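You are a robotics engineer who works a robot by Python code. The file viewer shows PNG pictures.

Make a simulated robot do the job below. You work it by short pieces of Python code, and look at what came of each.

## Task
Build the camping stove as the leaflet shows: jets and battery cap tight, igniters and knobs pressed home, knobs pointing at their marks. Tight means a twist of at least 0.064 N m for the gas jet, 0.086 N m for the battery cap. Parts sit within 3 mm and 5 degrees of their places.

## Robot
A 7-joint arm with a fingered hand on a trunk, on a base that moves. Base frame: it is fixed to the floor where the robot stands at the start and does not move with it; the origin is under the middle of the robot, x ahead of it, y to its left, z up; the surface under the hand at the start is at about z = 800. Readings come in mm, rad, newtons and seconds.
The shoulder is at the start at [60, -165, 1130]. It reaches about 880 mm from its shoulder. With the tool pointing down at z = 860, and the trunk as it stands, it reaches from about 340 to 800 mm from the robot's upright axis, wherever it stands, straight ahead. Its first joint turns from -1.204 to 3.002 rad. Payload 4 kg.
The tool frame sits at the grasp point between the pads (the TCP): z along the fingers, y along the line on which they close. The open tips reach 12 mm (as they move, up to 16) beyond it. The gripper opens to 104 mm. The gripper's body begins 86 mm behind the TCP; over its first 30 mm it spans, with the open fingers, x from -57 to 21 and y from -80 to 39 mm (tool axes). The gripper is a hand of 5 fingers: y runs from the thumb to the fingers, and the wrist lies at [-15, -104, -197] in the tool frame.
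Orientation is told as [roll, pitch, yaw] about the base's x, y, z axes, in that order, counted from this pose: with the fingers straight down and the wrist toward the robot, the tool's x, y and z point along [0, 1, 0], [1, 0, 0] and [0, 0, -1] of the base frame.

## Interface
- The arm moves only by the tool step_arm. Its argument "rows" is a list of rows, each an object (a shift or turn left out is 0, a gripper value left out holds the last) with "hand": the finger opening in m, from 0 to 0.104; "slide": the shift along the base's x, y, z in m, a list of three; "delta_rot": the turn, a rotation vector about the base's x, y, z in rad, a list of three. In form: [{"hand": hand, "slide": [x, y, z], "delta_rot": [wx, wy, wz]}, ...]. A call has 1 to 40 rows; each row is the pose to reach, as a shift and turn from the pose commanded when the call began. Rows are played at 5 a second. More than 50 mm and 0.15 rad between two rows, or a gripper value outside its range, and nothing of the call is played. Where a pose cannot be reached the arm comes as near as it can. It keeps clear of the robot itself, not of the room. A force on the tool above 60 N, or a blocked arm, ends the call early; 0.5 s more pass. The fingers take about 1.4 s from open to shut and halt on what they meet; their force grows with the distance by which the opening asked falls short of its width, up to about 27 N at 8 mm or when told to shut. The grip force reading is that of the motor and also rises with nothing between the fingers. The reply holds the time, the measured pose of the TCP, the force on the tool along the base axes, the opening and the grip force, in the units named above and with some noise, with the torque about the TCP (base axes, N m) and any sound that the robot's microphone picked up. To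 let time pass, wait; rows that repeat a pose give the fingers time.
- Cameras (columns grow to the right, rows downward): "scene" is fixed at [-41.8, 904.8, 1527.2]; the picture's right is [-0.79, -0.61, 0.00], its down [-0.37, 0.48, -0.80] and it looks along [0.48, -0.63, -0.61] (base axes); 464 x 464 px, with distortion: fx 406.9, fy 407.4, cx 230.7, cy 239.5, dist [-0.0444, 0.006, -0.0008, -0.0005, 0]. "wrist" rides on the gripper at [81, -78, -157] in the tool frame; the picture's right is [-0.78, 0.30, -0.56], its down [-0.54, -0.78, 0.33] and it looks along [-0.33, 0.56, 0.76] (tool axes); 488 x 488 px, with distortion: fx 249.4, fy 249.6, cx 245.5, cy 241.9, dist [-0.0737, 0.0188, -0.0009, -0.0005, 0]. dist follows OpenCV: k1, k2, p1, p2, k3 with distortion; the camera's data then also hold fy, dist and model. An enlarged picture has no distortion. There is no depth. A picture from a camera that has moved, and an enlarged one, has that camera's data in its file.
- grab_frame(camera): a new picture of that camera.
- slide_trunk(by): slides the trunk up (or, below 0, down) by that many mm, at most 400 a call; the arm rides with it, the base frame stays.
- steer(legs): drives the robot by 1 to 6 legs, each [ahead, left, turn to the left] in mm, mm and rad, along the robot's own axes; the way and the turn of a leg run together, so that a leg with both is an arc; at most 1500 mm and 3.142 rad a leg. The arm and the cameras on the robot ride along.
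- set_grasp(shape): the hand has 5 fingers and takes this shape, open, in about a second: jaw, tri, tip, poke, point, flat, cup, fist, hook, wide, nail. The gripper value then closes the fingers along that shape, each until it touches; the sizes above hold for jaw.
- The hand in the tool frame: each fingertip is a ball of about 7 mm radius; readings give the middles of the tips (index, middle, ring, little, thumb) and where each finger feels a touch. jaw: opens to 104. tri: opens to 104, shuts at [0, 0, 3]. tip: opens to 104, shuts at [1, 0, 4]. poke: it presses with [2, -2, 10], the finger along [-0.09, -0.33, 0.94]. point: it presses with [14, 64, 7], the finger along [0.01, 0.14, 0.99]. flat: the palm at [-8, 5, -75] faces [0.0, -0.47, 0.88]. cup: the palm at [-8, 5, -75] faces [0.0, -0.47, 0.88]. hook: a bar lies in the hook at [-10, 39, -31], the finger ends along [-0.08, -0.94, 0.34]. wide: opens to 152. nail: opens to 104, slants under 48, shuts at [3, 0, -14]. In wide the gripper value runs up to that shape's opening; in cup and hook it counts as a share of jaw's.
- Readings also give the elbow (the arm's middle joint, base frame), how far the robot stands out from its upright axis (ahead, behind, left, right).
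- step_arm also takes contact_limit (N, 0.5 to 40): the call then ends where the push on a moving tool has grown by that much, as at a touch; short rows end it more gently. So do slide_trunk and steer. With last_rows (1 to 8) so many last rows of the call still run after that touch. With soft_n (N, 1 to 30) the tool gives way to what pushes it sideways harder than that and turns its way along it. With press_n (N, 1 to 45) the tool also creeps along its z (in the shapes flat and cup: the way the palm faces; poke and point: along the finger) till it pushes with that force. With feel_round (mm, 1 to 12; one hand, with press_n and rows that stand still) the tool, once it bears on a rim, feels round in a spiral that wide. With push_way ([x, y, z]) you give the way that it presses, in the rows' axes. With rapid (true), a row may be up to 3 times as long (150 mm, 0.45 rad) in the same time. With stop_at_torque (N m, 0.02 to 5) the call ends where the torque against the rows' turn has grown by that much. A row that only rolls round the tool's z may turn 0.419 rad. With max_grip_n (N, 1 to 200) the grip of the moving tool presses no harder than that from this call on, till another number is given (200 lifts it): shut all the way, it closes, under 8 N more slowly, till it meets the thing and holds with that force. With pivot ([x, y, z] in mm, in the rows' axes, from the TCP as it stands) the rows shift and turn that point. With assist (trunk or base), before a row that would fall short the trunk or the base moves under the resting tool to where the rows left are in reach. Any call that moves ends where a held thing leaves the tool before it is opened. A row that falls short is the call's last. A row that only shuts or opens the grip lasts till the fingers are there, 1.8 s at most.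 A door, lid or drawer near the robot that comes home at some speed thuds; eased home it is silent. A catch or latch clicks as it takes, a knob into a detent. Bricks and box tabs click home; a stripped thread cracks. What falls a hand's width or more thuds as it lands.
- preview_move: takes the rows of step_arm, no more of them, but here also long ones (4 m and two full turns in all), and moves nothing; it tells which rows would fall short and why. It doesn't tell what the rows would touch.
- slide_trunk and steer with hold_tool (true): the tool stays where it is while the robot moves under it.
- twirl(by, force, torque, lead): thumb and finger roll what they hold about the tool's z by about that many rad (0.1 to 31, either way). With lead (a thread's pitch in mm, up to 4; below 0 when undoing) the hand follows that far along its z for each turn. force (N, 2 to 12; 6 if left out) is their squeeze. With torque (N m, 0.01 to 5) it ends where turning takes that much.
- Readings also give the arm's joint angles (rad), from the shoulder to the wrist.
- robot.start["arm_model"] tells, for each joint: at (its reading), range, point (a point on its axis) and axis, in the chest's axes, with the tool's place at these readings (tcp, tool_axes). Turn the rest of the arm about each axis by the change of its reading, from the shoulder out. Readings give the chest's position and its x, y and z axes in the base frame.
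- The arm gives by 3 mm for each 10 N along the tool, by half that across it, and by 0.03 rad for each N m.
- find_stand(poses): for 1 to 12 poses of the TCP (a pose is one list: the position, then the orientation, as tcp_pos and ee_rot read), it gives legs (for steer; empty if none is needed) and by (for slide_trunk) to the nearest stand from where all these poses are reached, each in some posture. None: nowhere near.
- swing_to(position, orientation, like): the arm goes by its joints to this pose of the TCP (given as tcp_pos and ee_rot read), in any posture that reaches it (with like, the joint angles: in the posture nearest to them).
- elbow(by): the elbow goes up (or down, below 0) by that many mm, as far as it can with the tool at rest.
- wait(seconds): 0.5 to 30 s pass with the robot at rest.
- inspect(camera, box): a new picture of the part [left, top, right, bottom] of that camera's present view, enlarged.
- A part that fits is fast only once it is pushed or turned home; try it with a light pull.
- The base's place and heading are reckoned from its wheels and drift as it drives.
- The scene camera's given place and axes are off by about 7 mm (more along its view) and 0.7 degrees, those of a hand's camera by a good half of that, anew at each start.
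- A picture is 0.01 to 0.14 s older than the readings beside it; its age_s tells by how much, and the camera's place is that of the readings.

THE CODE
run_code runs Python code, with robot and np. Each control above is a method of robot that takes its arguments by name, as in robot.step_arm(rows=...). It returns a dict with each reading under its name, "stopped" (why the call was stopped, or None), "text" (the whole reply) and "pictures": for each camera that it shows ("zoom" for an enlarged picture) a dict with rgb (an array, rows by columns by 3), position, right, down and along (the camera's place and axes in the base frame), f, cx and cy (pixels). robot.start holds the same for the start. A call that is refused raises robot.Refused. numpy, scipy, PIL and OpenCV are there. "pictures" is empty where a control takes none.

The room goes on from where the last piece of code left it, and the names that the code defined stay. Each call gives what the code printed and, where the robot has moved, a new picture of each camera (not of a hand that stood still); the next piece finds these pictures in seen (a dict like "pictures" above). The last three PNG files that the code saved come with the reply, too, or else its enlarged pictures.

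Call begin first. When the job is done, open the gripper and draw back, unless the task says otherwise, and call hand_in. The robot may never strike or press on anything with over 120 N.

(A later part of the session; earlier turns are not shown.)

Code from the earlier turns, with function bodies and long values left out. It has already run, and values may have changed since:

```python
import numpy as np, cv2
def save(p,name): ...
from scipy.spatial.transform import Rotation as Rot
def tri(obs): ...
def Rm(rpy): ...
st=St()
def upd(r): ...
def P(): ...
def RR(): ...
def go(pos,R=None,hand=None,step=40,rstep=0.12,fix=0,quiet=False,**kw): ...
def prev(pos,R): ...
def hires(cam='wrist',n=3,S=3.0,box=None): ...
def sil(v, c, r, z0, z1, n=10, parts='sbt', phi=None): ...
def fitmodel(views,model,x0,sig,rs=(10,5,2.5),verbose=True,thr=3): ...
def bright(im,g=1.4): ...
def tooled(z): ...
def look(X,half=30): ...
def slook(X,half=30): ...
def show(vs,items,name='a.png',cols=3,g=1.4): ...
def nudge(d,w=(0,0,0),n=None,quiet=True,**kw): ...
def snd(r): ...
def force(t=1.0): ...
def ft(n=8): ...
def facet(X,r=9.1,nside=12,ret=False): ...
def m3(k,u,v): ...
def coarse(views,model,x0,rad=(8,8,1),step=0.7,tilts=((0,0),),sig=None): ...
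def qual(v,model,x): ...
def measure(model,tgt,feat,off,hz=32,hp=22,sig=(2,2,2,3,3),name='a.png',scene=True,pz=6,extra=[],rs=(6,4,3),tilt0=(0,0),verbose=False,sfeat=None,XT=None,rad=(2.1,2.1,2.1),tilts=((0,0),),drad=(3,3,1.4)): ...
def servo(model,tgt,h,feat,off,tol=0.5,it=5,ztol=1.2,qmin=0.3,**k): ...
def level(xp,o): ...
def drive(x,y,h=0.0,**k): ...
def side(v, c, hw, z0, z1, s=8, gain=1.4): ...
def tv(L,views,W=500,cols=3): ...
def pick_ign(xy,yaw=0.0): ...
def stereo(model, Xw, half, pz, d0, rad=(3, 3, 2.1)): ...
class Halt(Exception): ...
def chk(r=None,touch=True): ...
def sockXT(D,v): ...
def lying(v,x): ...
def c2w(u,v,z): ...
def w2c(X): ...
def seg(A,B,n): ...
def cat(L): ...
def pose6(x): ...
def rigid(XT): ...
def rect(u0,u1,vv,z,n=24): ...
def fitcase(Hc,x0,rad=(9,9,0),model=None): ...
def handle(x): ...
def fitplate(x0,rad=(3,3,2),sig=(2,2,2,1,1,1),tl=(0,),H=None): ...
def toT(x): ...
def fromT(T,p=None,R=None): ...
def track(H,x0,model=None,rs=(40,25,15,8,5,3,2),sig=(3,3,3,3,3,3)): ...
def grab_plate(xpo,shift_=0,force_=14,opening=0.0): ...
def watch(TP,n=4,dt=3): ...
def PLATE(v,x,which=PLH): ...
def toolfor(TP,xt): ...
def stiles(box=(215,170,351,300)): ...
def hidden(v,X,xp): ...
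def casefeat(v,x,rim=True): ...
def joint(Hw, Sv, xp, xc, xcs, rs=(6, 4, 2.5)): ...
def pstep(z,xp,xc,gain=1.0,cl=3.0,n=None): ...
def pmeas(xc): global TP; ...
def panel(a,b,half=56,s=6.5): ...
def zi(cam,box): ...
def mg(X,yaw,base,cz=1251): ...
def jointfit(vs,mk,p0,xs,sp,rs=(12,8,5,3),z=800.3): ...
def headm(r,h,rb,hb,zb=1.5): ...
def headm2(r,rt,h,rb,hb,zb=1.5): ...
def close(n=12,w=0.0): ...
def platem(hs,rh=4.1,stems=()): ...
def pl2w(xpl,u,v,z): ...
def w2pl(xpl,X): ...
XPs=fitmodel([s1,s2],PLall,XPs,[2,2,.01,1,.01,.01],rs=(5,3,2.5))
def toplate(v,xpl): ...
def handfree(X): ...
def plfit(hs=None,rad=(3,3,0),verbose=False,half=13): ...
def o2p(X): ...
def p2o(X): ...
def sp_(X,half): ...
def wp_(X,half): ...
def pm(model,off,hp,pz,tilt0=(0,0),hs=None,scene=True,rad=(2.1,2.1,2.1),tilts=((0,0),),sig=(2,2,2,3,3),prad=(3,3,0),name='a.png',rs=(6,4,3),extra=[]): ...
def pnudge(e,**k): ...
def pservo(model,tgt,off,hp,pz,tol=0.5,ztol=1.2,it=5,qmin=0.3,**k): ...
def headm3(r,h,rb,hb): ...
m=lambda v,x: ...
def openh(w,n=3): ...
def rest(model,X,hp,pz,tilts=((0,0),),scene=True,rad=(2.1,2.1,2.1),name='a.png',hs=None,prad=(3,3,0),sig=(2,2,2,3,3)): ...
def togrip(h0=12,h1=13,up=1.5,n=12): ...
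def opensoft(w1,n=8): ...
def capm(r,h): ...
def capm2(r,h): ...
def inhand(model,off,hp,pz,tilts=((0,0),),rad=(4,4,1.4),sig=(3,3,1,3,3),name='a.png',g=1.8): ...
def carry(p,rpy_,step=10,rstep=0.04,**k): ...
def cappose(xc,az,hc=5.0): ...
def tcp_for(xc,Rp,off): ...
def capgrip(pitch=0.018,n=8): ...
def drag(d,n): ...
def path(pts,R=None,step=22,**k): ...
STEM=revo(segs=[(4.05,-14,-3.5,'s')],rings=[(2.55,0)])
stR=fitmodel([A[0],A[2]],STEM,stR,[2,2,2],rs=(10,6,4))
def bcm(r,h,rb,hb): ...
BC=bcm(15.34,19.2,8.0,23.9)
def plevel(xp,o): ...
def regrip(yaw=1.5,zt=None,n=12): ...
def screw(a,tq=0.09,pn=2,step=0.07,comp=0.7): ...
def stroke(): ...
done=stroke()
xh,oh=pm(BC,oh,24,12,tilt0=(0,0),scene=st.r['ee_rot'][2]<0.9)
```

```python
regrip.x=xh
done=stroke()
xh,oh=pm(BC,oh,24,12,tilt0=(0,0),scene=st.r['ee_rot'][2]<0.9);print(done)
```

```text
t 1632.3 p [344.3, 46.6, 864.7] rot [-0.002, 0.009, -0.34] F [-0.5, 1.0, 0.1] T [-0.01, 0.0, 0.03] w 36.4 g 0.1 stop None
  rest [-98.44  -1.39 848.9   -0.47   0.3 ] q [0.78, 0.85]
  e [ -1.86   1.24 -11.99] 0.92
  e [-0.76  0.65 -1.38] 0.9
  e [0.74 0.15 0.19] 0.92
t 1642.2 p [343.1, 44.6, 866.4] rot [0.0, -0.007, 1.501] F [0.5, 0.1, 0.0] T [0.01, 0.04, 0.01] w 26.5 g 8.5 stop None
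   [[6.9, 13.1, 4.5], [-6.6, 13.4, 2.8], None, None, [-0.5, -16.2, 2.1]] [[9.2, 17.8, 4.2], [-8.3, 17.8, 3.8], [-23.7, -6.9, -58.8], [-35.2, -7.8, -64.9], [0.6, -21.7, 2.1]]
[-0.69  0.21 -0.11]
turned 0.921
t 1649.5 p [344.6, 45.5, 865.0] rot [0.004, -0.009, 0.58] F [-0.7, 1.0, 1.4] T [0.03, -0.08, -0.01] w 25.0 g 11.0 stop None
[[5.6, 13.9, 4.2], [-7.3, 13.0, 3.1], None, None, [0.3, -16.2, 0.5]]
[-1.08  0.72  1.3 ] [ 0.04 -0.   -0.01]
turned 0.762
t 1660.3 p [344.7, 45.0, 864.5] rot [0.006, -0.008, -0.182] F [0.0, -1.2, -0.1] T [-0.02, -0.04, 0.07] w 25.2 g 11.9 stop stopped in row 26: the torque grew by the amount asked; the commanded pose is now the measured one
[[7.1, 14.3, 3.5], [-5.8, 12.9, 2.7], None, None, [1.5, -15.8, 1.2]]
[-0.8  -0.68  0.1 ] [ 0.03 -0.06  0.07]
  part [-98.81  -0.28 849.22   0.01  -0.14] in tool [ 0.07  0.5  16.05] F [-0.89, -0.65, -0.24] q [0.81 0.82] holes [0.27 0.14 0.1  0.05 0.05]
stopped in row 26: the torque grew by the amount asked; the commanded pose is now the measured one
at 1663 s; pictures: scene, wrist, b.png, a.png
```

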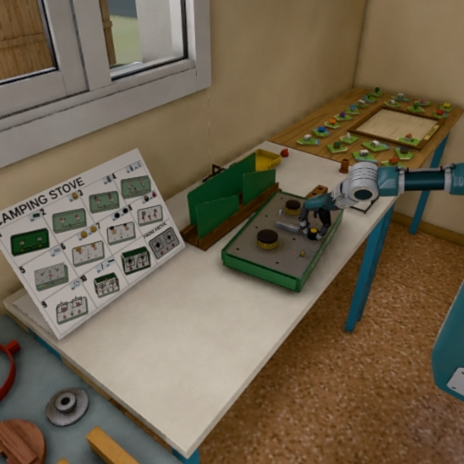

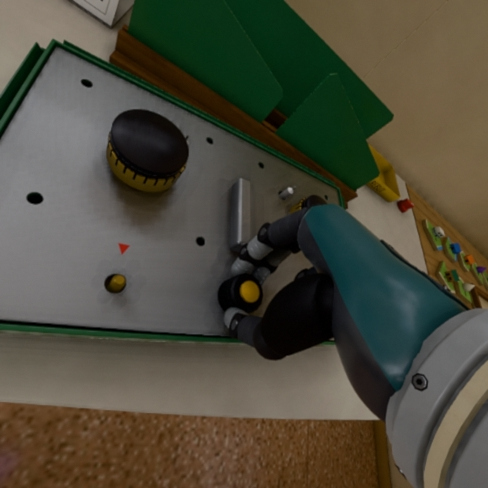

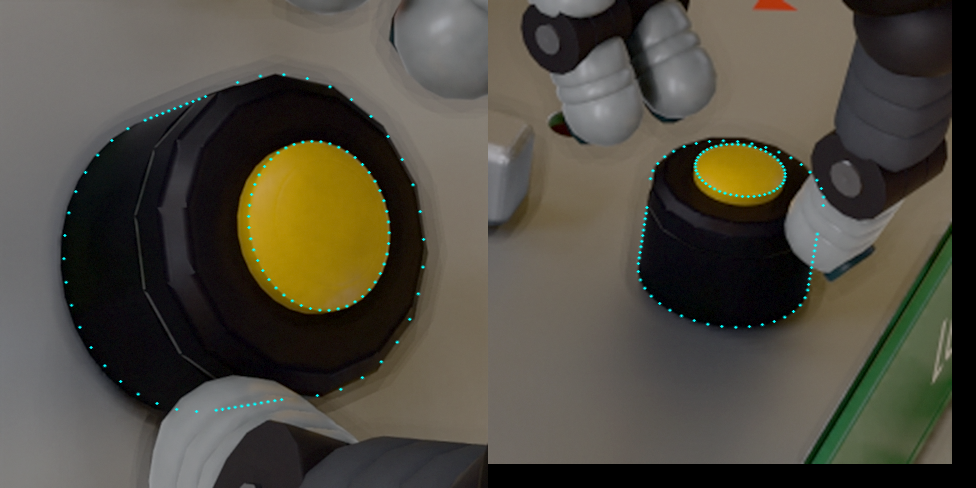

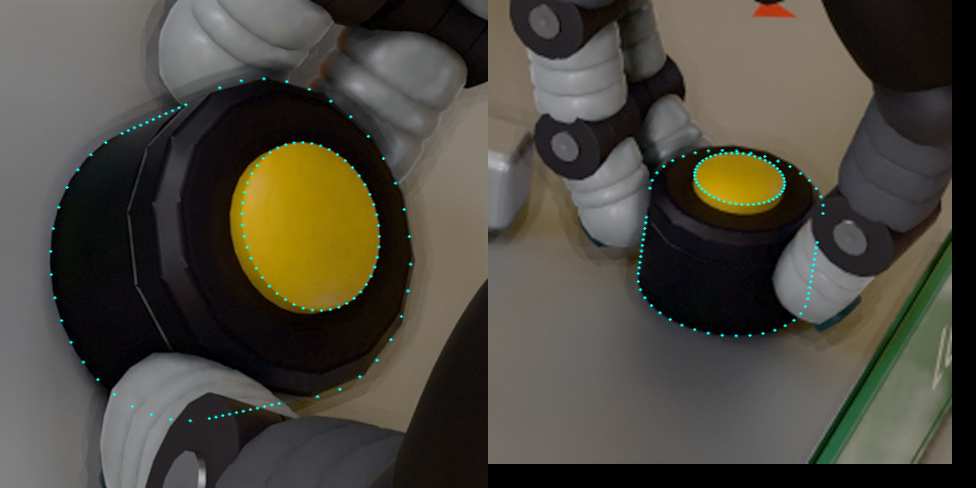

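```python
def capang():
    c=p2o([-98.7,-0.5,849.2+21.0]);return facet(c,r=13.6)
print(capang(),ft(10)[1]);save({'rgb':facet.im},'b.png')
for i in range(5):
    r=upd(robot.step_arm(rows=[{'delta_rot':[0,0,-0.025]},{'delta_rot':[0,0,-0.05]}]));snd(r)
    Fm,Tm=ft(10);print(i,st.r['ee_rot'][2],Fm,np.round(Tm,3).tolist(),capang(),st.r['touch'])
    if Tm[2]>0.112: break
save({'rgb':facet.im},'a.png')
```

```text
(np.float64(7.9), np.float64(16.8), np.float64(13.54)) [ 0.01 -0.03  0.06]
0 -0.236 [-0.7   0.42  0.05] [0.007, -0.016, 0.101] (np.float64(10.3), np.float64(16.9), np.float64(13.41)) [[7.4, 13.4, 3.8], [-6.4, 13.0, 2.9], None, None, [0.2, -16.1, 1.3]]
1 -0.287 [-1.19  0.2   0.06] [-0.0, -0.018, 0.105] (np.float64(10.5), np.float64(13.4), np.float64(13.51)) [[7.3, 13.5, 4.3], [-6.9, 12.5, 3.4], None, None, [-0.3, -16.8, 1.5]]
2 -0.337 [-0.04 -1.96  0.  ] [-0.002, -0.016, 0.094] (np.float64(10.3), np.float64(13.0), np.float64(13.67)) [[7.0, 12.2, 4.1], [-7.8, 13.4, 3.2], None, None, [0.3, -15.3, 2.0]]
3 -0.387 [ 0.54 -2.41  0.23] [0.01, -0.028, 0.125] (np.float64(9.8), np.float64(11.9), np.float64(13.7)) [[6.5, 14.1, 4.1], [-7.4, 14.9, 2.5], None, None, [0.1, -15.5, 1.4]]
at 1691 s; pictures: scene, wrist, b.png, a.png
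```

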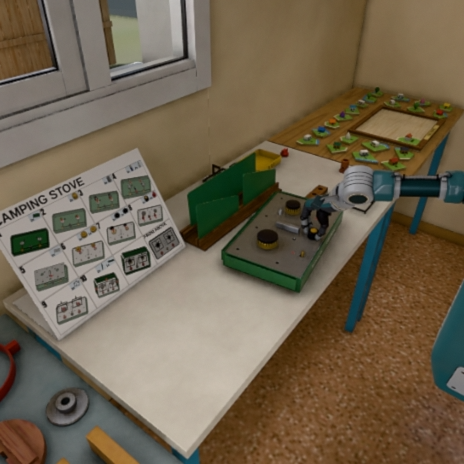

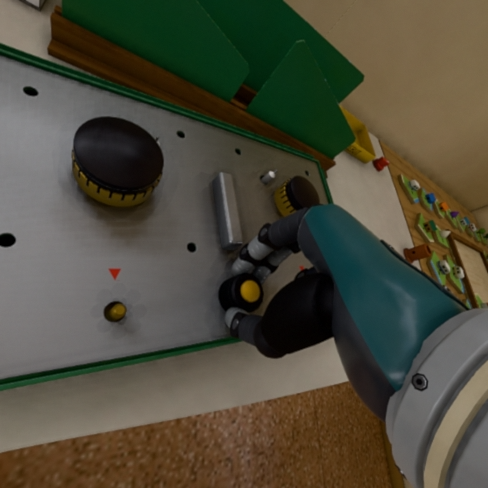

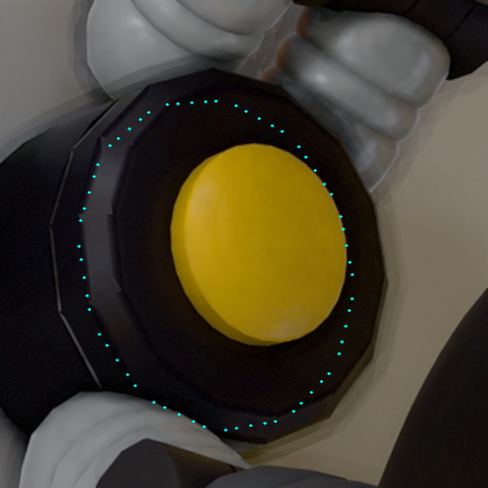

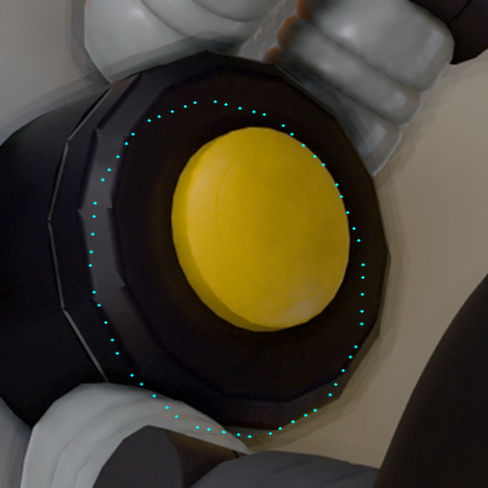

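```python
print(np.round(ft(12)[1],3).tolist())
r=upd(robot.step_arm(rows=[{'delta_rot':[0,0,-0.02]},{'delta_rot':[0,0,-0.04]}]));snd(r)
Fm,Tm=ft(16);print(st.r['ee_rot'][2],Fm,np.round(Tm,3).tolist(),st.r['touch'])
opensoft(35,6);print('zero',np.round(ft(16)[1],3).tolist())
nudge([0,0,30],contact_limit=5);chk(touch=False)
go(P()+[10,0,10],[0,0,0.5],quiet=True)
XBC=rest(BC,[-98.7,-0.5,849.2],24,12)
```

```text
[0.0, -0.039, 0.095]
-0.423 [-0.23 -0.74  2.04] [0.002, -0.053, 0.122] [[7.6, 13.7, 3.6], [-7.5, 13.1, 4.7], None, None, [-0.3, -14.6, 2.5]]
t 1708.3 p [344.9, 45.3, 863.5] rot [0.002, -0.009, -0.423] F [-0.1, -0.6, 0.5] T [0.0, 0.01, -0.03] w 34.9 g 0.1 stop None
zero [-0.001, 0.006, 0.003]
  rest [-98.86  -0.22 849.18   0.04  -0.19] q [0.83, 0.92]
at 1721 s; pictures: scene, wrist, a.png
```

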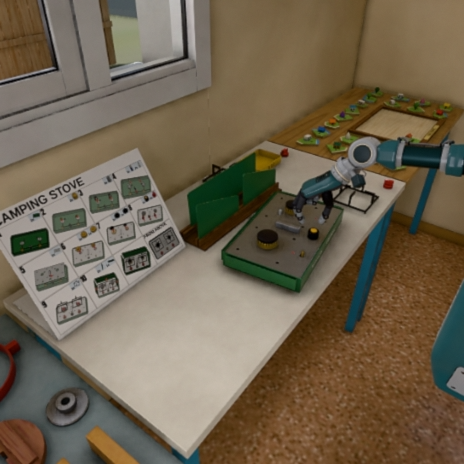

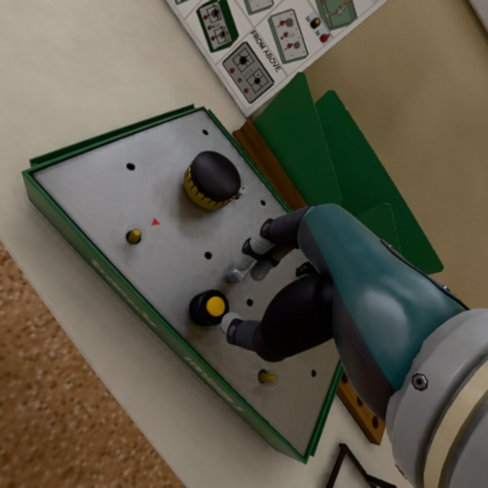

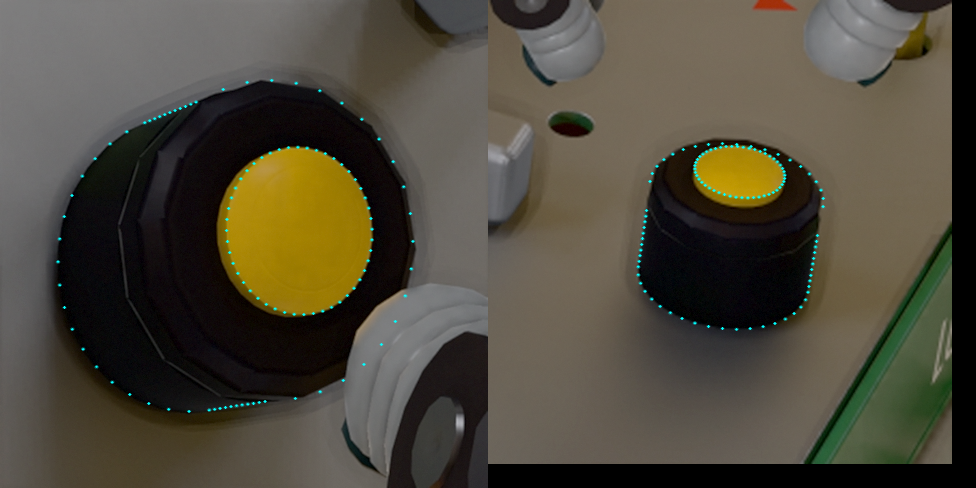

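```python
for base in [(-100,-200),(-100,-100),(-60,-200),(-150,-150),(-100,0),(-150,100),(-100,100),(-100,200)]:
    print(base,[[round(float(mg(X,y,base)),2) for y in (1.55,1.75,1.9)] for X in [(295,-443,825),(346,-39,880),(319,138,880)]])
```

```text
(-100, -200) [[0.77, 0.58, 0.61], [0.7, 0.67, 0.64], [0.2, 0.17, 0.13]]
(-100, -100) [[0.66, 0.7, 0.67], [0.75, 0.83, 0.9], [0.51, 0.48, 0.45]]
(-60, -200) [[0.65, 0.7, 0.62], [0.73, 0.71, 0.68], [0.22, 0.2, 0.17]]
(-150, -150) [[0.75, 0.64, 0.66], [0.78, 0.74, 0.7], [0.31, 0.27, 0.23]]
(-100, 0) [[0.57, 0.64, 0.59], [0.69, 0.76, 0.82], [0.77, 0.76, 0.73]]
(-150, 100) [[-1.0, -1.0, -1.0], [0.91, 0.91, 0.81], [0.81, 0.9, 0.93]]
(-100, 100) [[0.47, 0.36, 0.3], [0.71, 0.79, 0.84], [0.63, 0.71, 0.77]]
(-100, 200) [[-1.0, -1.0, -1.0], [0.83, 0.81, 0.78], [0.59, 0.66, 0.72]]
at 1721 s; pictures: none, as the robot has not moved
```

```python
go([360,40,960],[0,0,0.9],quiet=True)
drive(-110,-40)
print(prev([330,-440,900],[0,0,1.0]))
go([340,-440,900],[0,0,0.9]);upd(robot.wait(seconds=0.5));print(st.r['elbow'],st.r['joint angles'])
v1=look([303,-440,812],32)
print(prev([305,-460,880],[0,0,1.7]))
go([305,-460,880],[0,0,1.7],hand=36);upd(robot.wait(seconds=0.5));print(st.r['elbow'],st.r['joint angles'])
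v2=look([303,-440,812],32);v3=slook([293,-443,812],32)
show([v1,v2,v3],[],'a.png',3,g=1.5)
```

```text
base [-108.3, -30.1, 0.014] None [404.3, -429.5, 960.0]
every row is in reach
fingertips at the last pose, as now bent (base frame): [[335.0, -414.0, 896.0], [351.0, -423.0, 897.0], [347.0, -458.0, 957.0], [356.0, -465.0, 963.0], [316.0, -460.0, 897.0]]
t 1727.3 p [339.9, -439.7, 898.8] rot [0.003, 0.003, 0.9] F [-0.2, -0.1, -0.7] T [-0.07, -0.01, -0.01] w 34.9 g 0.1 stop None
[-24.2, -525.9, 1185.7] [-0.012, 1.384, -0.248, 1.578, 1.957, -0.941, -1.091]
every row is in reach
fingertips at the last pose, as now bent (base frame): [[293.0, -436.0, 878.0], [311.0, -433.0, 878.0], [331.0, -463.0, 938.0], [342.0, -462.0, 944.0], [308.0, -484.0, 879.0]]
t 1729.5 p [304.7, -458.5, 880.2] rot [-0.006, -0.008, 1.701] F [0.5, -0.2, 0.0] T [0.03, -0.02, -0.01] w 35.4 g 0.0 stop None
[17.4, -505.1, 1126.2] [0.312, 1.183, -0.372, 1.302, 1.854, -1.602, -1.836]
at 1730 s; pictures: scene, wrist, a.png
```

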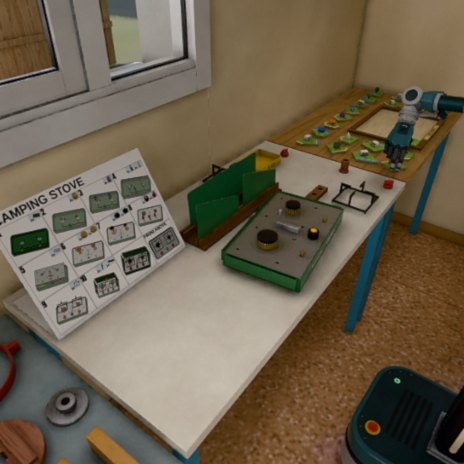

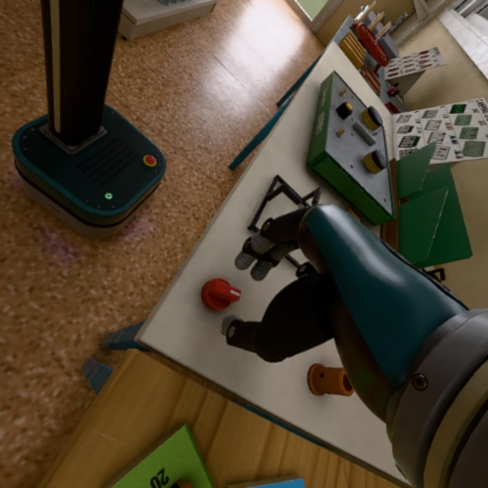

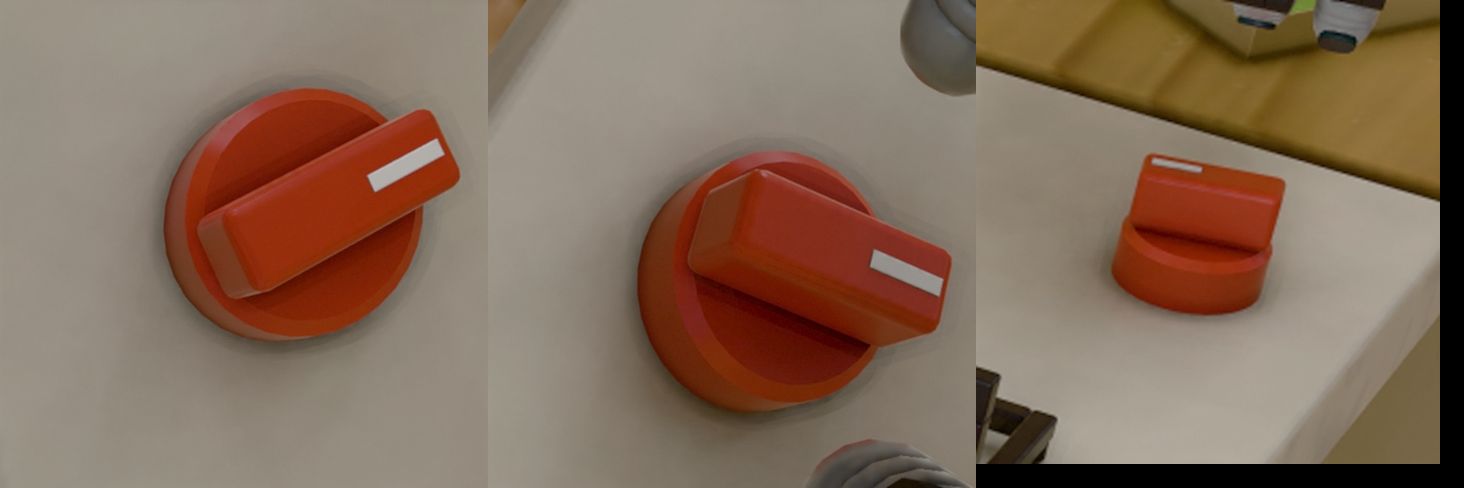

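```python
for a,b in zip([(367,175),(436,139),(444,154),(375,192)],[(386,249),(455,279),(452,296),(382,267)]): print(tri([(v1,*a),(v2,*b)]))
def knobm(r,h,H,s0,s1,sw):
    RX=cat([seg([s0,sw,H],[s1,sw,H],12),seg([s0,-sw,H],[s1,-sw,H],12),seg([s0,-sw,H],[s0,sw,H],4),seg([s1,-sw,H],[s1,sw,H],4)])
    def m(v,x):
        R=pose6(np.r_[x,0,0,0]);lv={'position':R.T@(v['position']-x[:3])}
        X,T=cat([sil(lv,[0,0],r,0,h,parts='sb'),RX]);return X@R.T+x[:3],T@R.T
    return m
vs=[v1,v2,v3];idx={id(v):i for i,v in enumerate(vs)}
KN=knobm(16.3,11,27,4,14,1.25)
xs=[coarse([v],KN,[a,b,800,8,0,0],(10,10,0),step=0.6,tilts=[(a,) for a in (-8,-4,0,4,8)]) for v,(a,b) in zip(vs,[(310,-440),(310,-440),(293,-443)])];print(xs)
show(vs,lambda v:[KN(v,xs[idx[id(v)]])[0]],'a.png',3)
```

```text
(array([ 315.02, -435.26,  826.7 ]), [0.3249097040894669, 0.32490970408948144])
(array([ 325.56, -432.62,  826.93]), [0.2975785756636649, 0.29757857566361595])
(array([ 326.25, -434.86,  826.96]), [0.31245144271743264, 0.3124514427174357])
(array([ 315.63, -437.7 ,  826.83]), [0.3197169870134115, 0.31971698701327317])
[array([ 311.4, -437.4,  800. ,   12. ,    0. ,    0. ]), array([ 311.4, -438. ,  800. ,   16. ,    0. ,    0. ]), array([ 295.6, -441.6,  800. ,    4. ,    0. ,    0. ])]
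at 1730 s; pictures: a.png
```

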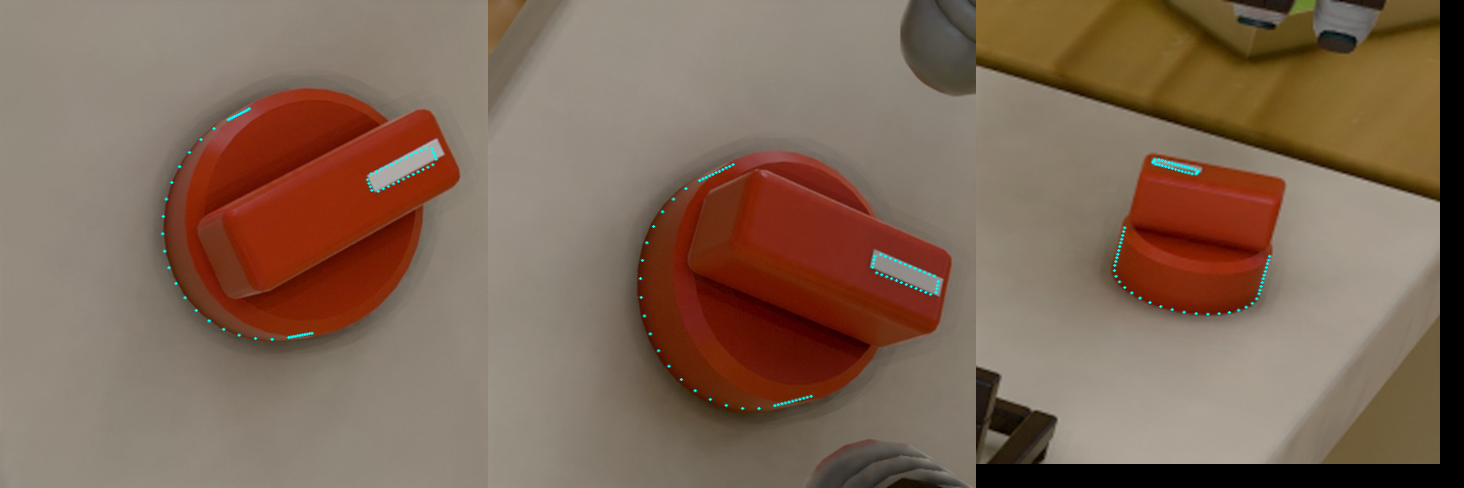

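```python
def knobm(r,h,H,s0,s1,sw):
    RX=cat([seg([s0,sw,H],[s1,sw,H],12),seg([s0,-sw,H],[s1,-sw,H],12),seg([s0,-sw,H],[s0,sw,H],4),seg([s1,-sw,H],[s1,sw,H],4)])
    def m(v,x):
        R=pose6(np.r_[x,0,0,0]);lv={'position':R.T@(v['position']-x[:3])}
        X,T=cat([sil(lv,[0,0],r,0,h,parts='sbt'),RX]);return X@R.T+x[:3],T@R.T
    return m
def m(v,x):
    i=idx[id(v)];return knobm(*x[:6])(v,np.r_[x[6+3*i:8+3*i],799.7,x[8+3*i],0,0])
x=fitmodel(vs,m,np.r_[16.5,10,27.2,3.8,14.6,1.25,311.4,-437.4,14,311.4,-438,14,295.6,-441.6,12],[1,2,1,1,1,.2]+[2,2,5]*3,rs=(8,6,4,3))
show(vs,lambda v:[m(v,x)[0]],'a.png',3);KNp=x[:6].copy();KN=knobm(*KNp);XK=np.r_[x[9:11],799.7,x[11],0,0]
```

```text
[  16.83   10.98   28.31    2.97   14.01    1.24  312.22 -437.2    14.22  311.52 -437.89   14.56  295.9  -442.     13.95] n 252 med 0.24
at 1730 s; pictures: a.png
```

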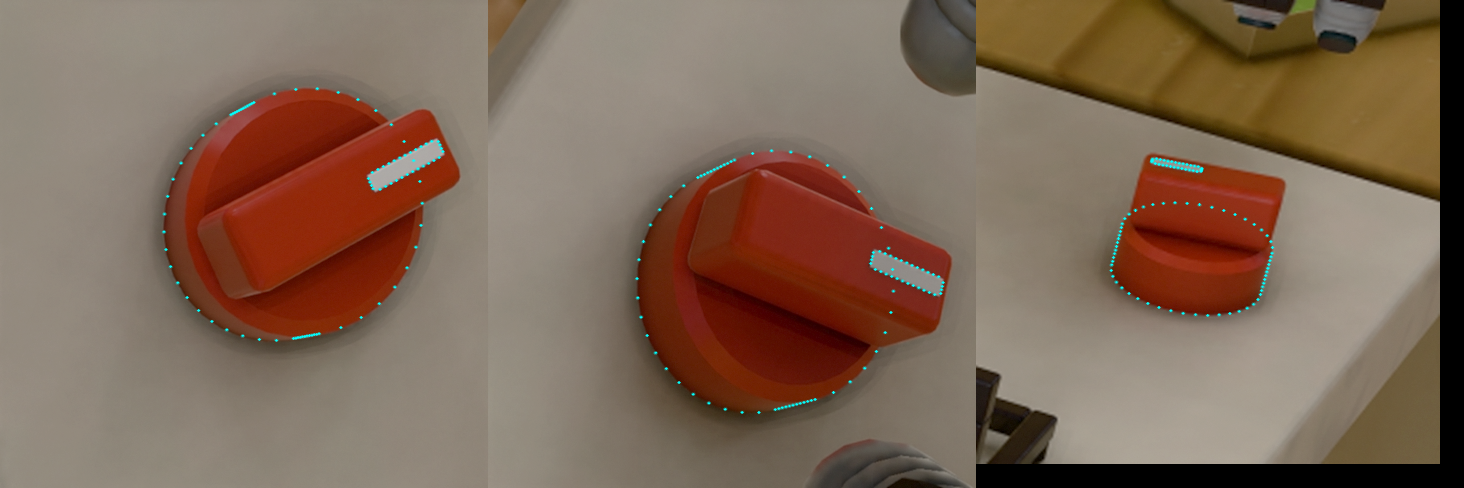

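```python
def find6(model,x,hp,pz,rad=(4,4,0),sig=(3,3,.4,5,.1,.1),yaws=(0,),name='a.png'):
    upd(robot.wait(seconds=0.5));v=look(np.array(x[:3])+[0,0,pz],hp)
    x=coarse([v],model,x,rad,step=0.6,tilts=[(a,) for a in yaws]);x=fitmodel([v],model,x,sig,rs=(8,5,3),verbose=False);find6.q=qual(v,model,x);find6.v=v
    show([v],[model(v,x)[0]],name,1);return x
def over6(model,x,z,hp,pz,dyaw=90,mid=(0,0,0),it=3,tol=0.6,z0=799.7,**k):
    for i in range(it):
        x=x.copy();x[2]=z0;x[4:]=0;x=find6(model,x,hp,pz,**k)
        R=Rm([0,0,np.radians(x[3]+dyaw)]);e=x[:3]+[0,0,z]-(P()+R@np.array(mid));w=Rot.from_matrix(R@RR().T).as_rotvec()
        print('  part',x,'q %.2f'%find6.q,'e',e,'w',w)
        if find6.q<0.5: raise RuntimeError('poor fit')
        if np.linalg.norm(e[:2])<tol and abs(e[2])<1.5*tol and np.linalg.norm(w)<0.012: break
        if i<it-1: nudge(e,w,contact_limit=4);chk(touch=False)
    return x
print(prev([311.5,-438,825],[0,0,1.824]))
go([311.5,-438,855],[0,0,1.824],hand=26,contact_limit=5);chk(touch=False)
XK=over6(KN,XK,44,26,14)
nudge([0,0,-18],contact_limit=3);chk(touch=False)
XK=over6(KN,XK,25.6,26,14,it=2,tol=0.9)
close(15);upd(robot.step_arm(rows=[{'hand':0.0}]*3));chk()
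nudge([0,0,10],quiet=False);chk()
xk=find6(KN,XK+[0,0,10,0,0,0],26,14,rad=(2,2,1.3),sig=(3,3,1,5,3,3));print(xk,find6.q,RR().T@(xk[:3]-P()),st.r['touch'],st.r['joint angles'])
```

```text
every row is in reach
fingertips at the last pose, as now bent (base frame): [[297.0, -416.0, 822.0], [314.0, -412.0, 822.0], [338.0, -438.0, 883.0], [349.0, -437.0, 888.0], [318.0, -463.0, 824.0]]
t 1731.8 p [313.1, -437.5, 856.2] rot [0.0, -0.002, 1.821] F [0.3, 0.2, 0.8] T [-0.01, 0.0, -0.02] w 27.9 g 0.0 stop None
  part [ 311.33 -437.09  800.29   14.49    0.03   -0.01] q 0.92 e [ -1.67   0.61 -12.21] w [-0. -0.  0.]
  part [ 311.6  -436.35  800.57   14.6     0.05   -0.01] q 0.85 e [ 0.9  -0.15  1.07] w [-0. -0.  0.]
  part [ 311.52 -437.9   800.7    14.6     0.     -0.  ] q 0.83 e [-0.28 -0.3  -0.  ] w [ 0.01 -0.   -0.01]
  part [ 311.32 -439.06  799.81   14.58    0.05   -0.01] q 0.77 e [-0.58  0.94 -0.79] w [ 0.01 -0.   -0.01]
  part [ 310.3  -437.47  800.36   14.31    0.05    0.02] q 0.76 e [0.4  0.73 0.16] w [ 0.  0. -0.]
t 1739.7 p [310.4, -438.2, 826.1] rot [-0.004, 0.003, 1.823] F [0.8, -0.3, -0.1] T [0.0, 0.01, 0.01] w 9.1 g 14.9 stop None
   [[8.1, 5.1, 3.9], [-9.4, 2.8, 3.4], None, None, [0.0, -8.4, 2.2]] [[8.2, 10.3, 3.4], [-9.1, 7.5, 3.4], [-24.8, -6.4, -63.3], [-35.8, -7.4, -67.8], [0.6, -12.5, 1.8]]
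t 1741.3 p [310.8, -439.1, 836.5] rot [-0.002, 0.003, 1.821] F [0.0, 0.2, 0.1] T [-0.01, 0.02, 0.0] w 9.1 g 15.2 stop None
[ 311.53 -439.86  811.02    9.94   -2.65    0.81] 0.7717391304347826 [-0.65 -1.72 26.39] [[7.9, 5.3, 4.3], [-9.3, 3.1, 3.1], None, None, [-0.1, -7.4, 2.0]] [0.372, 1.072, -0.445, 1.243, 1.737, -1.625, -1.937]
at 1742 s; pictures: scene, wrist, a.png
```

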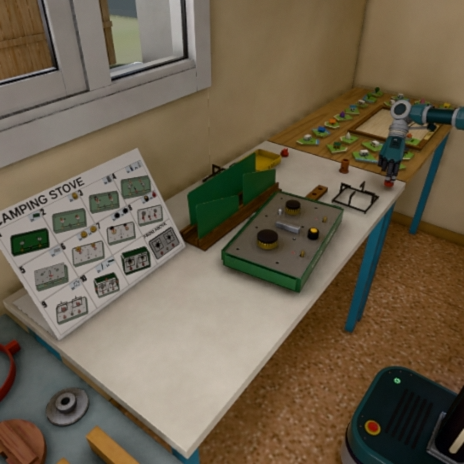

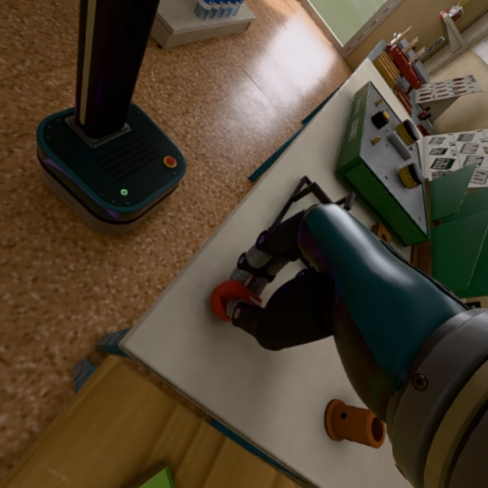

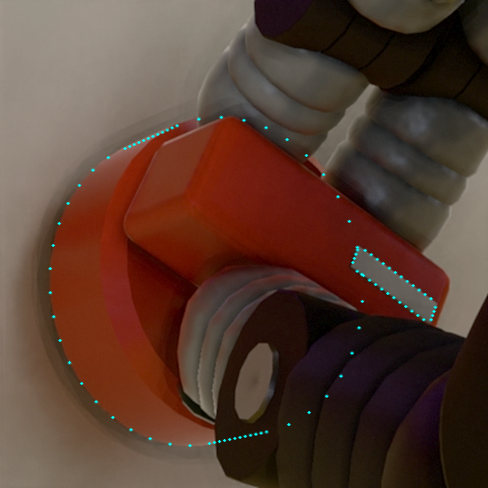

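```python
TK=toT(xk)
path([[312,-438,880],[320,-380,915],[345,-150,925],[354,-38,925]],Rm([0,0,1.8]),step=28);chk();print(st.r['elbow'],st.r['joint angles'])
upd(robot.wait(seconds=0.5));Hk=tooled(hires())
save(dict(rgb=bright(Hk['rgb'])[::2,::2]),'a.png')
save(dict(rgb=bright(sp_([-102,-90,880],50)['rgb'])),'b.png')
```

```text
t 1747.0 p [354.4, -36.6, 923.6] rot [-0.002, -0.008, 1.798] F [1.0, 0.1, -0.9] T [0.0, -0.01, 0.05] w 8.4 g 14.3 stop None
   [[8.2, 5.0, 3.0], [-9.3, 3.0, 3.9], None, None, [0.1, -8.5, 3.2]]
[167.0, -346.1, 1032.6] [0.724, 0.515, -0.775, 1.735, 1.403, -1.504, -0.915]
at 1747 s; pictures: scene, wrist, a.png, b.png
```

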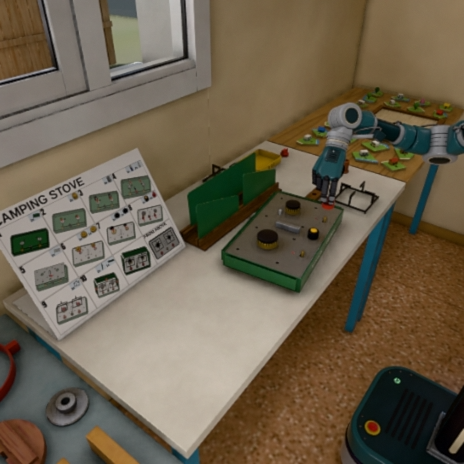

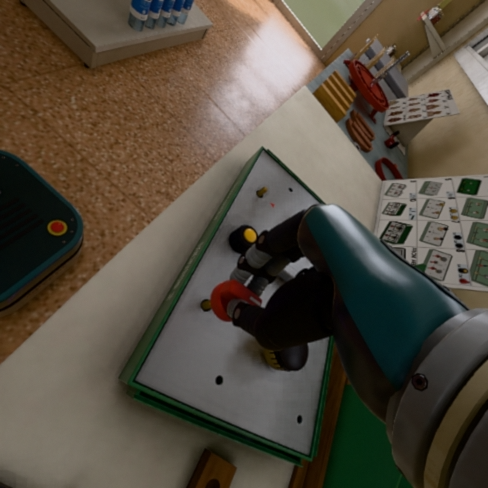

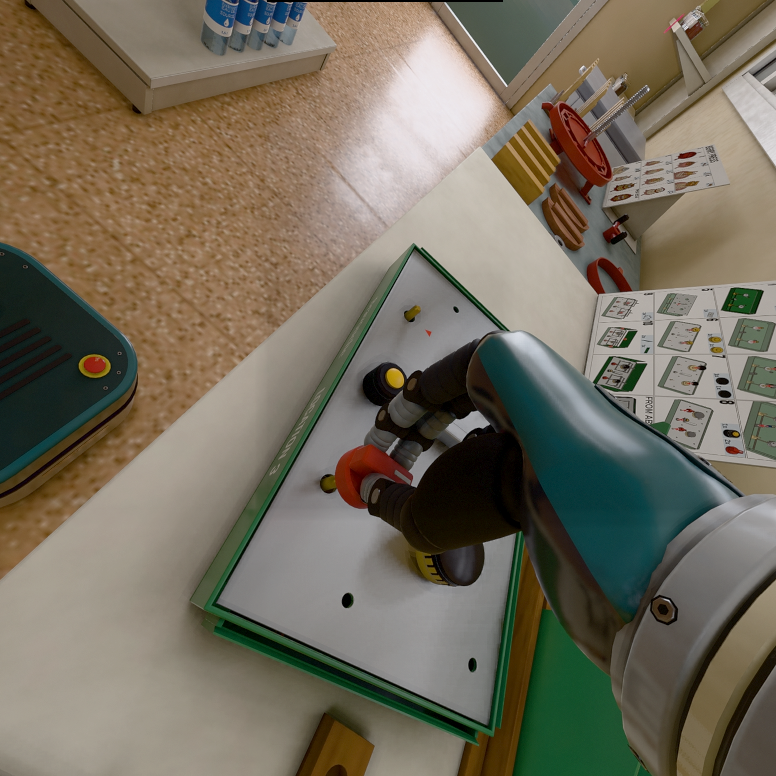

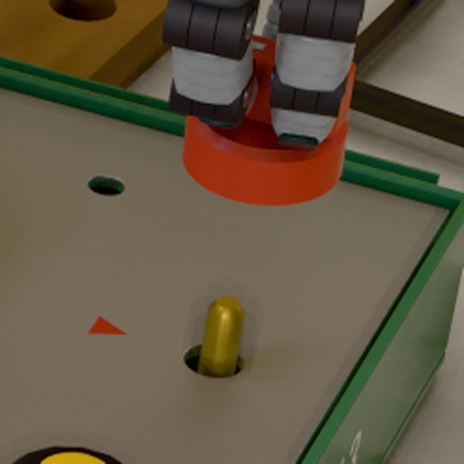

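```python
upd(robot.elbow(by=70));print(st.r['elbow'])
r_,h_,H_,s0_,s1_,sw_=KNp
STR=cat([seg([s0_,sw_,H_],[s1_,sw_,H_],14),seg([s0_,-sw_,H_],[s1_,-sw_,H_],14),seg([s0_,-sw_,H_],[s0_,sw_,H_],5),seg([s1_,-sw_,H_],[s1_,sw_,H_],5)])
def KH(v,x):
    R=pose6(np.r_[x,0,0,0]);lv={'position':R.T@(v['position']-x[:3])}
    L=[sil(lv,[0,0],r_,0,h_,n=14,parts='sb')]+([STR] if 'tcp' in v else [])
    X,T=cat(L);return X@R.T+x[:3],T@R.T
def x_o2p(x):
    M=pose6(st.xpl).T@pose6(x);return fromT((o2p(x[:3]),M),np.zeros(3),np.eye(3))
def x_p2o(x):
    M=pose6(st.xpl)@pose6(x);return fromT((p2o(x[:3]),M),np.zeros(3),np.eye(3))
def pm6(model,T,hp,pz,hs=None,scene=True,rad=(1.5,1.5,1.5),yaws=(0,),sig=(2,2,2,4,3,3),prad=(3,3,0),name='a.png',rs=(6,4,3),extra=[],shp=None):
    upd(robot.wait(seconds=0.5));plfit(hs,prad)
    x0=x_o2p(fromT(T));b=x0[:3];vs=[wp_(b+[0,0,pz],hp)]+([sp_(b+[0,0,pz-6],shp or hp+6)] if scene else [])
    x=coarse(vs,model,x0,rad,step=0.5,tilts=[(a,) for a in yaws]);x=fitmodel(vs,model,x,sig,rs=rs,verbose=False)
    T=toT(x_p2o(x));pm6.q=[round(qual(v,model,x),2) for v in vs];pm6.vs=vs
    print('  part',x,'in tool',T[0],'F',st.r['mean force'],'q',np.array(pm6.q),'holes',np.array(list(plfit.info.values())))
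    show(vs,lambda v:extra+[model(v,x)[0]],name,2)
    return x,T
def moveto(T,xt,gain=1.0,**k):
    p,R=toolfor(T,x_p2o(np.array(xt,float)));w=Rot.from_matrix(R@RR().T).as_rotvec();return nudge((p-P())*gain,w*gain,**k)
def pservo6(model,T,xt,hp,pz,tol=0.5,ztol=1.0,atol=0.8,it=5,qmin=0.4,**k):
    xt=np.array(xt,float)
    for i in range(it):
        x,T=pm6(model,T,hp,pz,**k);e=xt-x
        if min(pm6.q)<qmin: raise RuntimeError('poor fit')
        if np.linalg.norm(e[:2])<tol and abs(e[2])<ztol and np.abs(e[3:]).max()<atol: break
        if i<it-1: moveto(T,xt,0.85 if np.linalg.norm(e[:3])<2.5 else 1.0,contact_limit=4);chk()
    return x,T
st.xpl=np.r_[XPs[:3]+[8,2,-1.5],9.9,0,0]
upd(robot.wait(seconds=0.5));plfit(rad=(10,10,0),verbose=True);print(plfit.info)
xk,TK=pm6(KH,TK,26,14,rad=(2.5,2.5,2.5),yaws=(-3,0,3))
moveto(TK,np.r_[stR[:2],876,0,0,0],contact_limit=4);chk()
xk,TK=pservo6(KH,TK,np.r_[stR[:2],866.5,0,0,0],26,14,extra=[STEM({'position':[-300,900,1500]},stR)[0][-48:]])
```

```text
[192.7, -387.8, 1104.6]
[441.37  73.25 847.73   9.78   0.02   0.01] n 137 med 0.76
{(-57, 147): np.float64(0.06), (-57, -147): np.float64(0.16), (57, -147): np.float64(0.09)}
  part [-103.82  -94.76  898.61    0.06   -2.91    2.39] in tool [-0.61 -1.87 26.51] F [-0.02, 0.07, -0.17] q [0.88 1.  ] holes [0.07 0.16 0.12]
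  part [-102.15  -91.78  875.54    0.35   -0.25   -0.12] in tool [-0.61 -1.92 26.39] F [0.05, -0.27, -0.07] q [0.87 1.  ] holes [0.07 0.18 0.09]
  part [-101.89  -91.43  866.9    -0.17    0.17    0.32] in tool [-0.65 -1.9  26.5 ] F [0.27, -0.09, 0.21] q [0.88 0.98] holes [0.07 0.2  0.09]
  part [-102.88  -90.55  866.51   -0.2     0.02   -0.33] in tool [-0.68 -1.9  26.53] F [-0.08, 0.12, 0.04] q [0.88 0.98] holes [0.07 0.21 0.07]
  part [-102.33  -91.68  867.69   -0.18   -0.09    0.17] in tool [-0.62 -1.91 26.45] F [-0.33, 0.07, -0.33] q [0.88 1.  ] holes [0.07 0.19 0.09]
  part [-102.84  -91.46  866.59    0.33    0.17   -0.16] in tool [-0.63 -1.9  26.49] F [-0.04, 0.25, -0.25] q [0.88 1.  ] holes [0.04 0.16 0.07]
at 1756 s; pictures: scene, wrist, a.png
```

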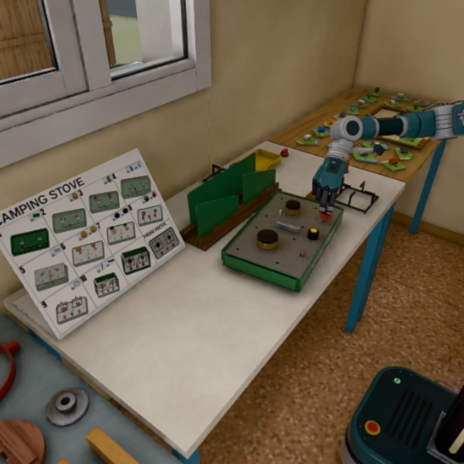

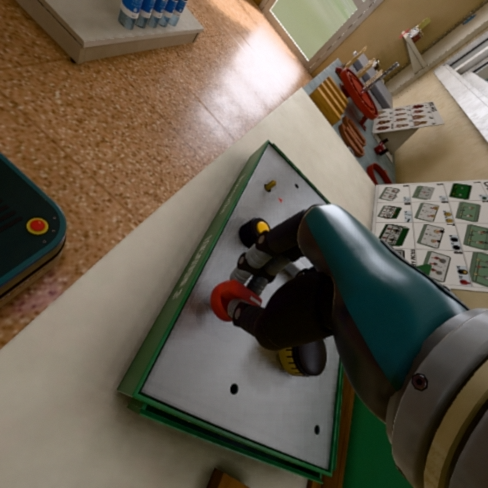

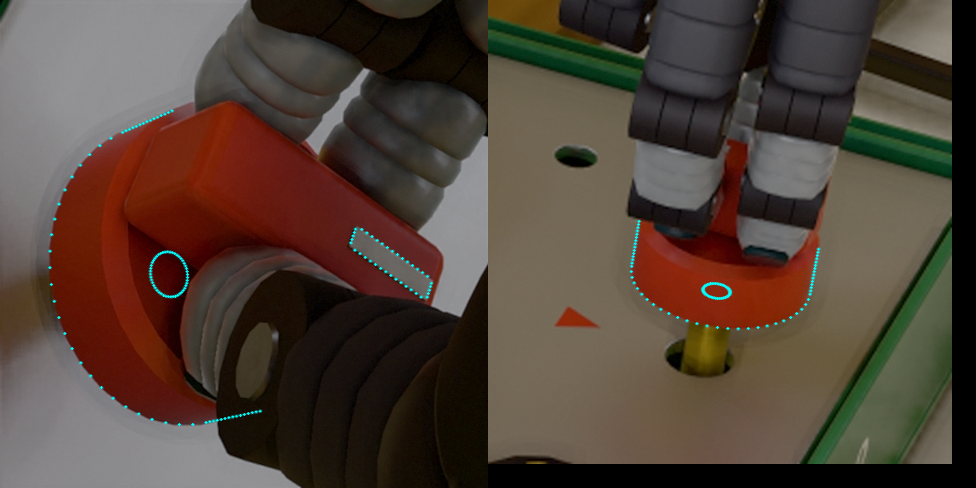

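```python
r=nudge([0.2,0.1,-16],n=12,contact_limit=3,quiet=False)
xk,TK=pm6(KH,TK,26,14);print(st.r['touch'])
```

```text
t 1758.7 p [353.7, -34.2, 877.0] rot [-0.049, -0.059, 1.801] F [0.2, 0.0, 1.1] T [-0.02, 0.0, -0.02] w 8.1 g 14.6 stop None
  part [-102.91  -90.88  851.52    1.      0.5    -0.59] in tool [-0.61 -1.87 26.35] F [0.92, 0.15, 0.36] q [0.89 0.98] holes [0.04 0.21 0.06]
[[8.4, 5.2, 3.0], [-8.3, 3.5, 4.3], None, None, [-0.7, -8.1, 2.6]]
at 1759 s; pictures: scene, wrist, a.png
```

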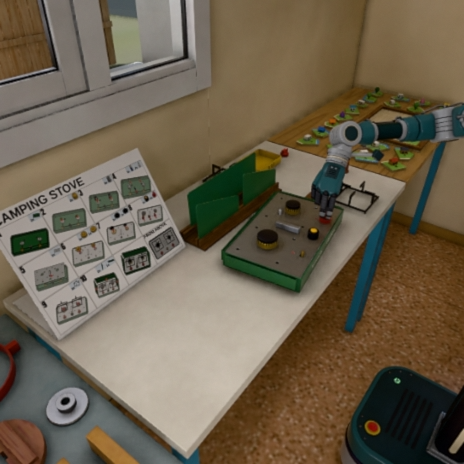

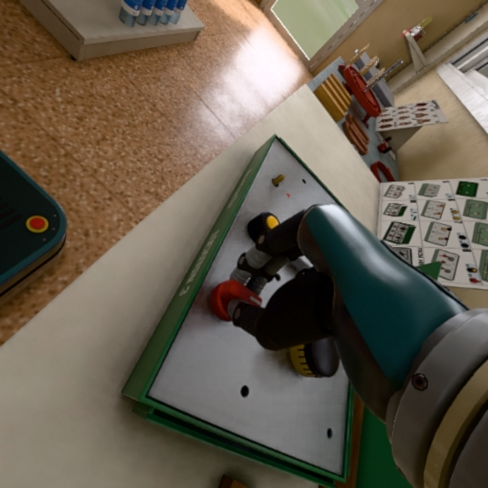

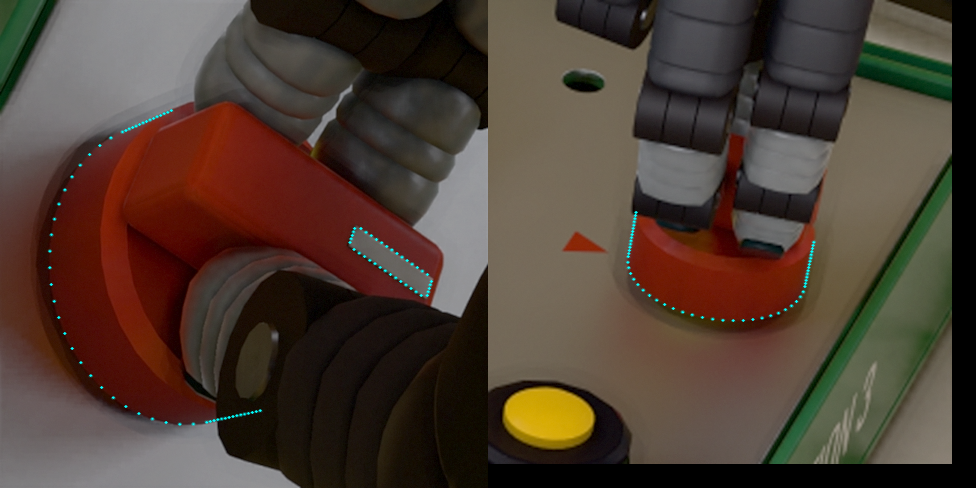

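```python
for i in range(6):
    r=nudge([0,0,-1.0],n=2);f=force(0.5);snd(st.r);print(i,P(),f)
    if 'heard' in r or f[2]>11: break
xk,TK=pm6(KH,TK,26,14);print(st.r['touch'])
```

```text
SOUND heard snap
0 [355.1 -33.5 877.4] [-0.24  0.85  5.93]
  part [-102.73  -90.53  852.05    1.09   -0.53    0.66] in tool [ 0.1  -2.03 26.31] F [-0.39, 0.98, 6.08] q [0.88 0.98] holes [0.04 0.18 0.06]
[[8.0, 5.3, 3.4], [-8.6, 3.9, 3.4], None, None, [0.5, -9.4, 4.0]]
at 1761 s; pictures: scene, wrist, a.png
```

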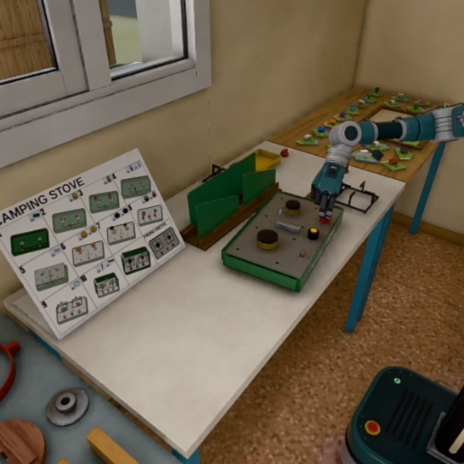

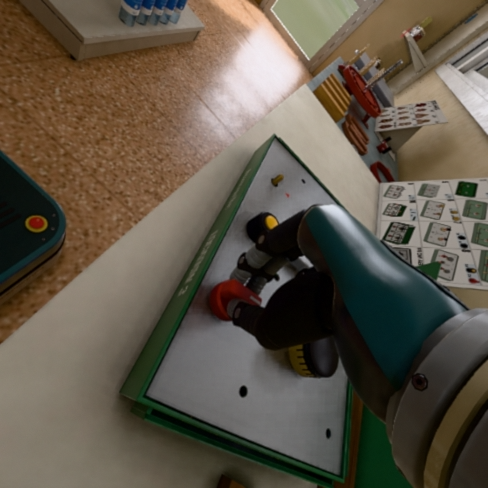

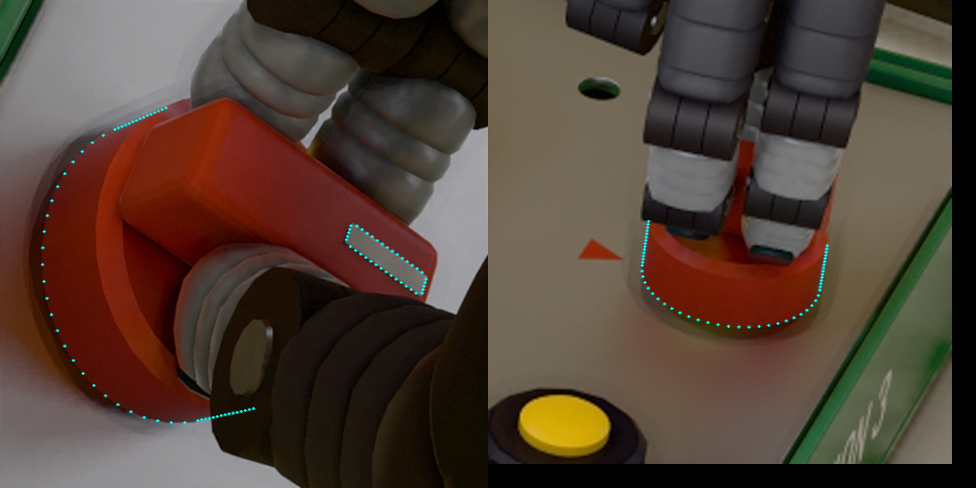

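```python
nudge([0,0,1.8],n=2);print(force(0.5))
for i in range(3):
    nudge([0,0,0.7],n=1);f=force(0.5);print(P(),f)
    if f[2]<-2: break
nudge([0,0,-0.8],n=1);print(force(0.5))
opensoft(26,6);nudge([0,0,30],contact_limit=4);chk(touch=False)
def rest6(model,x,hp,pz,name='a.png',scene=True,rad=(1.5,1.5,1.5),yaws=(-2,0,2),sig=(2,2,2,4,3,3),shp=None,hs=None):
    upd(robot.wait(seconds=0.5));plfit(hs);x=np.array(x,float)
    vs=[wp_(x[:3]+[0,0,pz],hp)]+([sp_(x[:3]+[0,0,pz],shp or hp+6)] if scene else [])
    x=coarse(vs,model,x,rad,step=0.5,tilts=[(a,) for a in yaws]);x=fitmodel(vs,model,x,sig,rs=(6,4,3),verbose=False)
    print('  rest',x,'q',[round(float(qual(v,model,x)),2) for v in vs]);show(vs,lambda v:[model(v,x)[0]],name,2);rest6.vs=vs;return x
go(P()+[25,0,10],[0,0,1.0],quiet=True)
XKR=rest6(KN,xk,26,14)
```

```text
[-0.24  0.9   4.52]
[355.  -33.4 877.6] [0.63 1.52 2.75]
[355.2 -33.7 877.9] [ 0.84  3.27 -0.92]
[354.6 -33.8 878.3] [ 1.95  3.68 -2.73]
[ 2.11  3.32 -1.71]
t 1768.5 p [355.1, -33.9, 877.7] rot [-0.048, -0.06, 1.801] F [-0.4, -0.2, -0.1] T [0.01, -0.02, -0.01] w 27.1 g 0.1 stop None
  rest [-102.7   -90.24  852.09    0.33    0.24    0.23] q [0.79, 0.85]
at 1773 s; pictures: scene, wrist, a.png
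```

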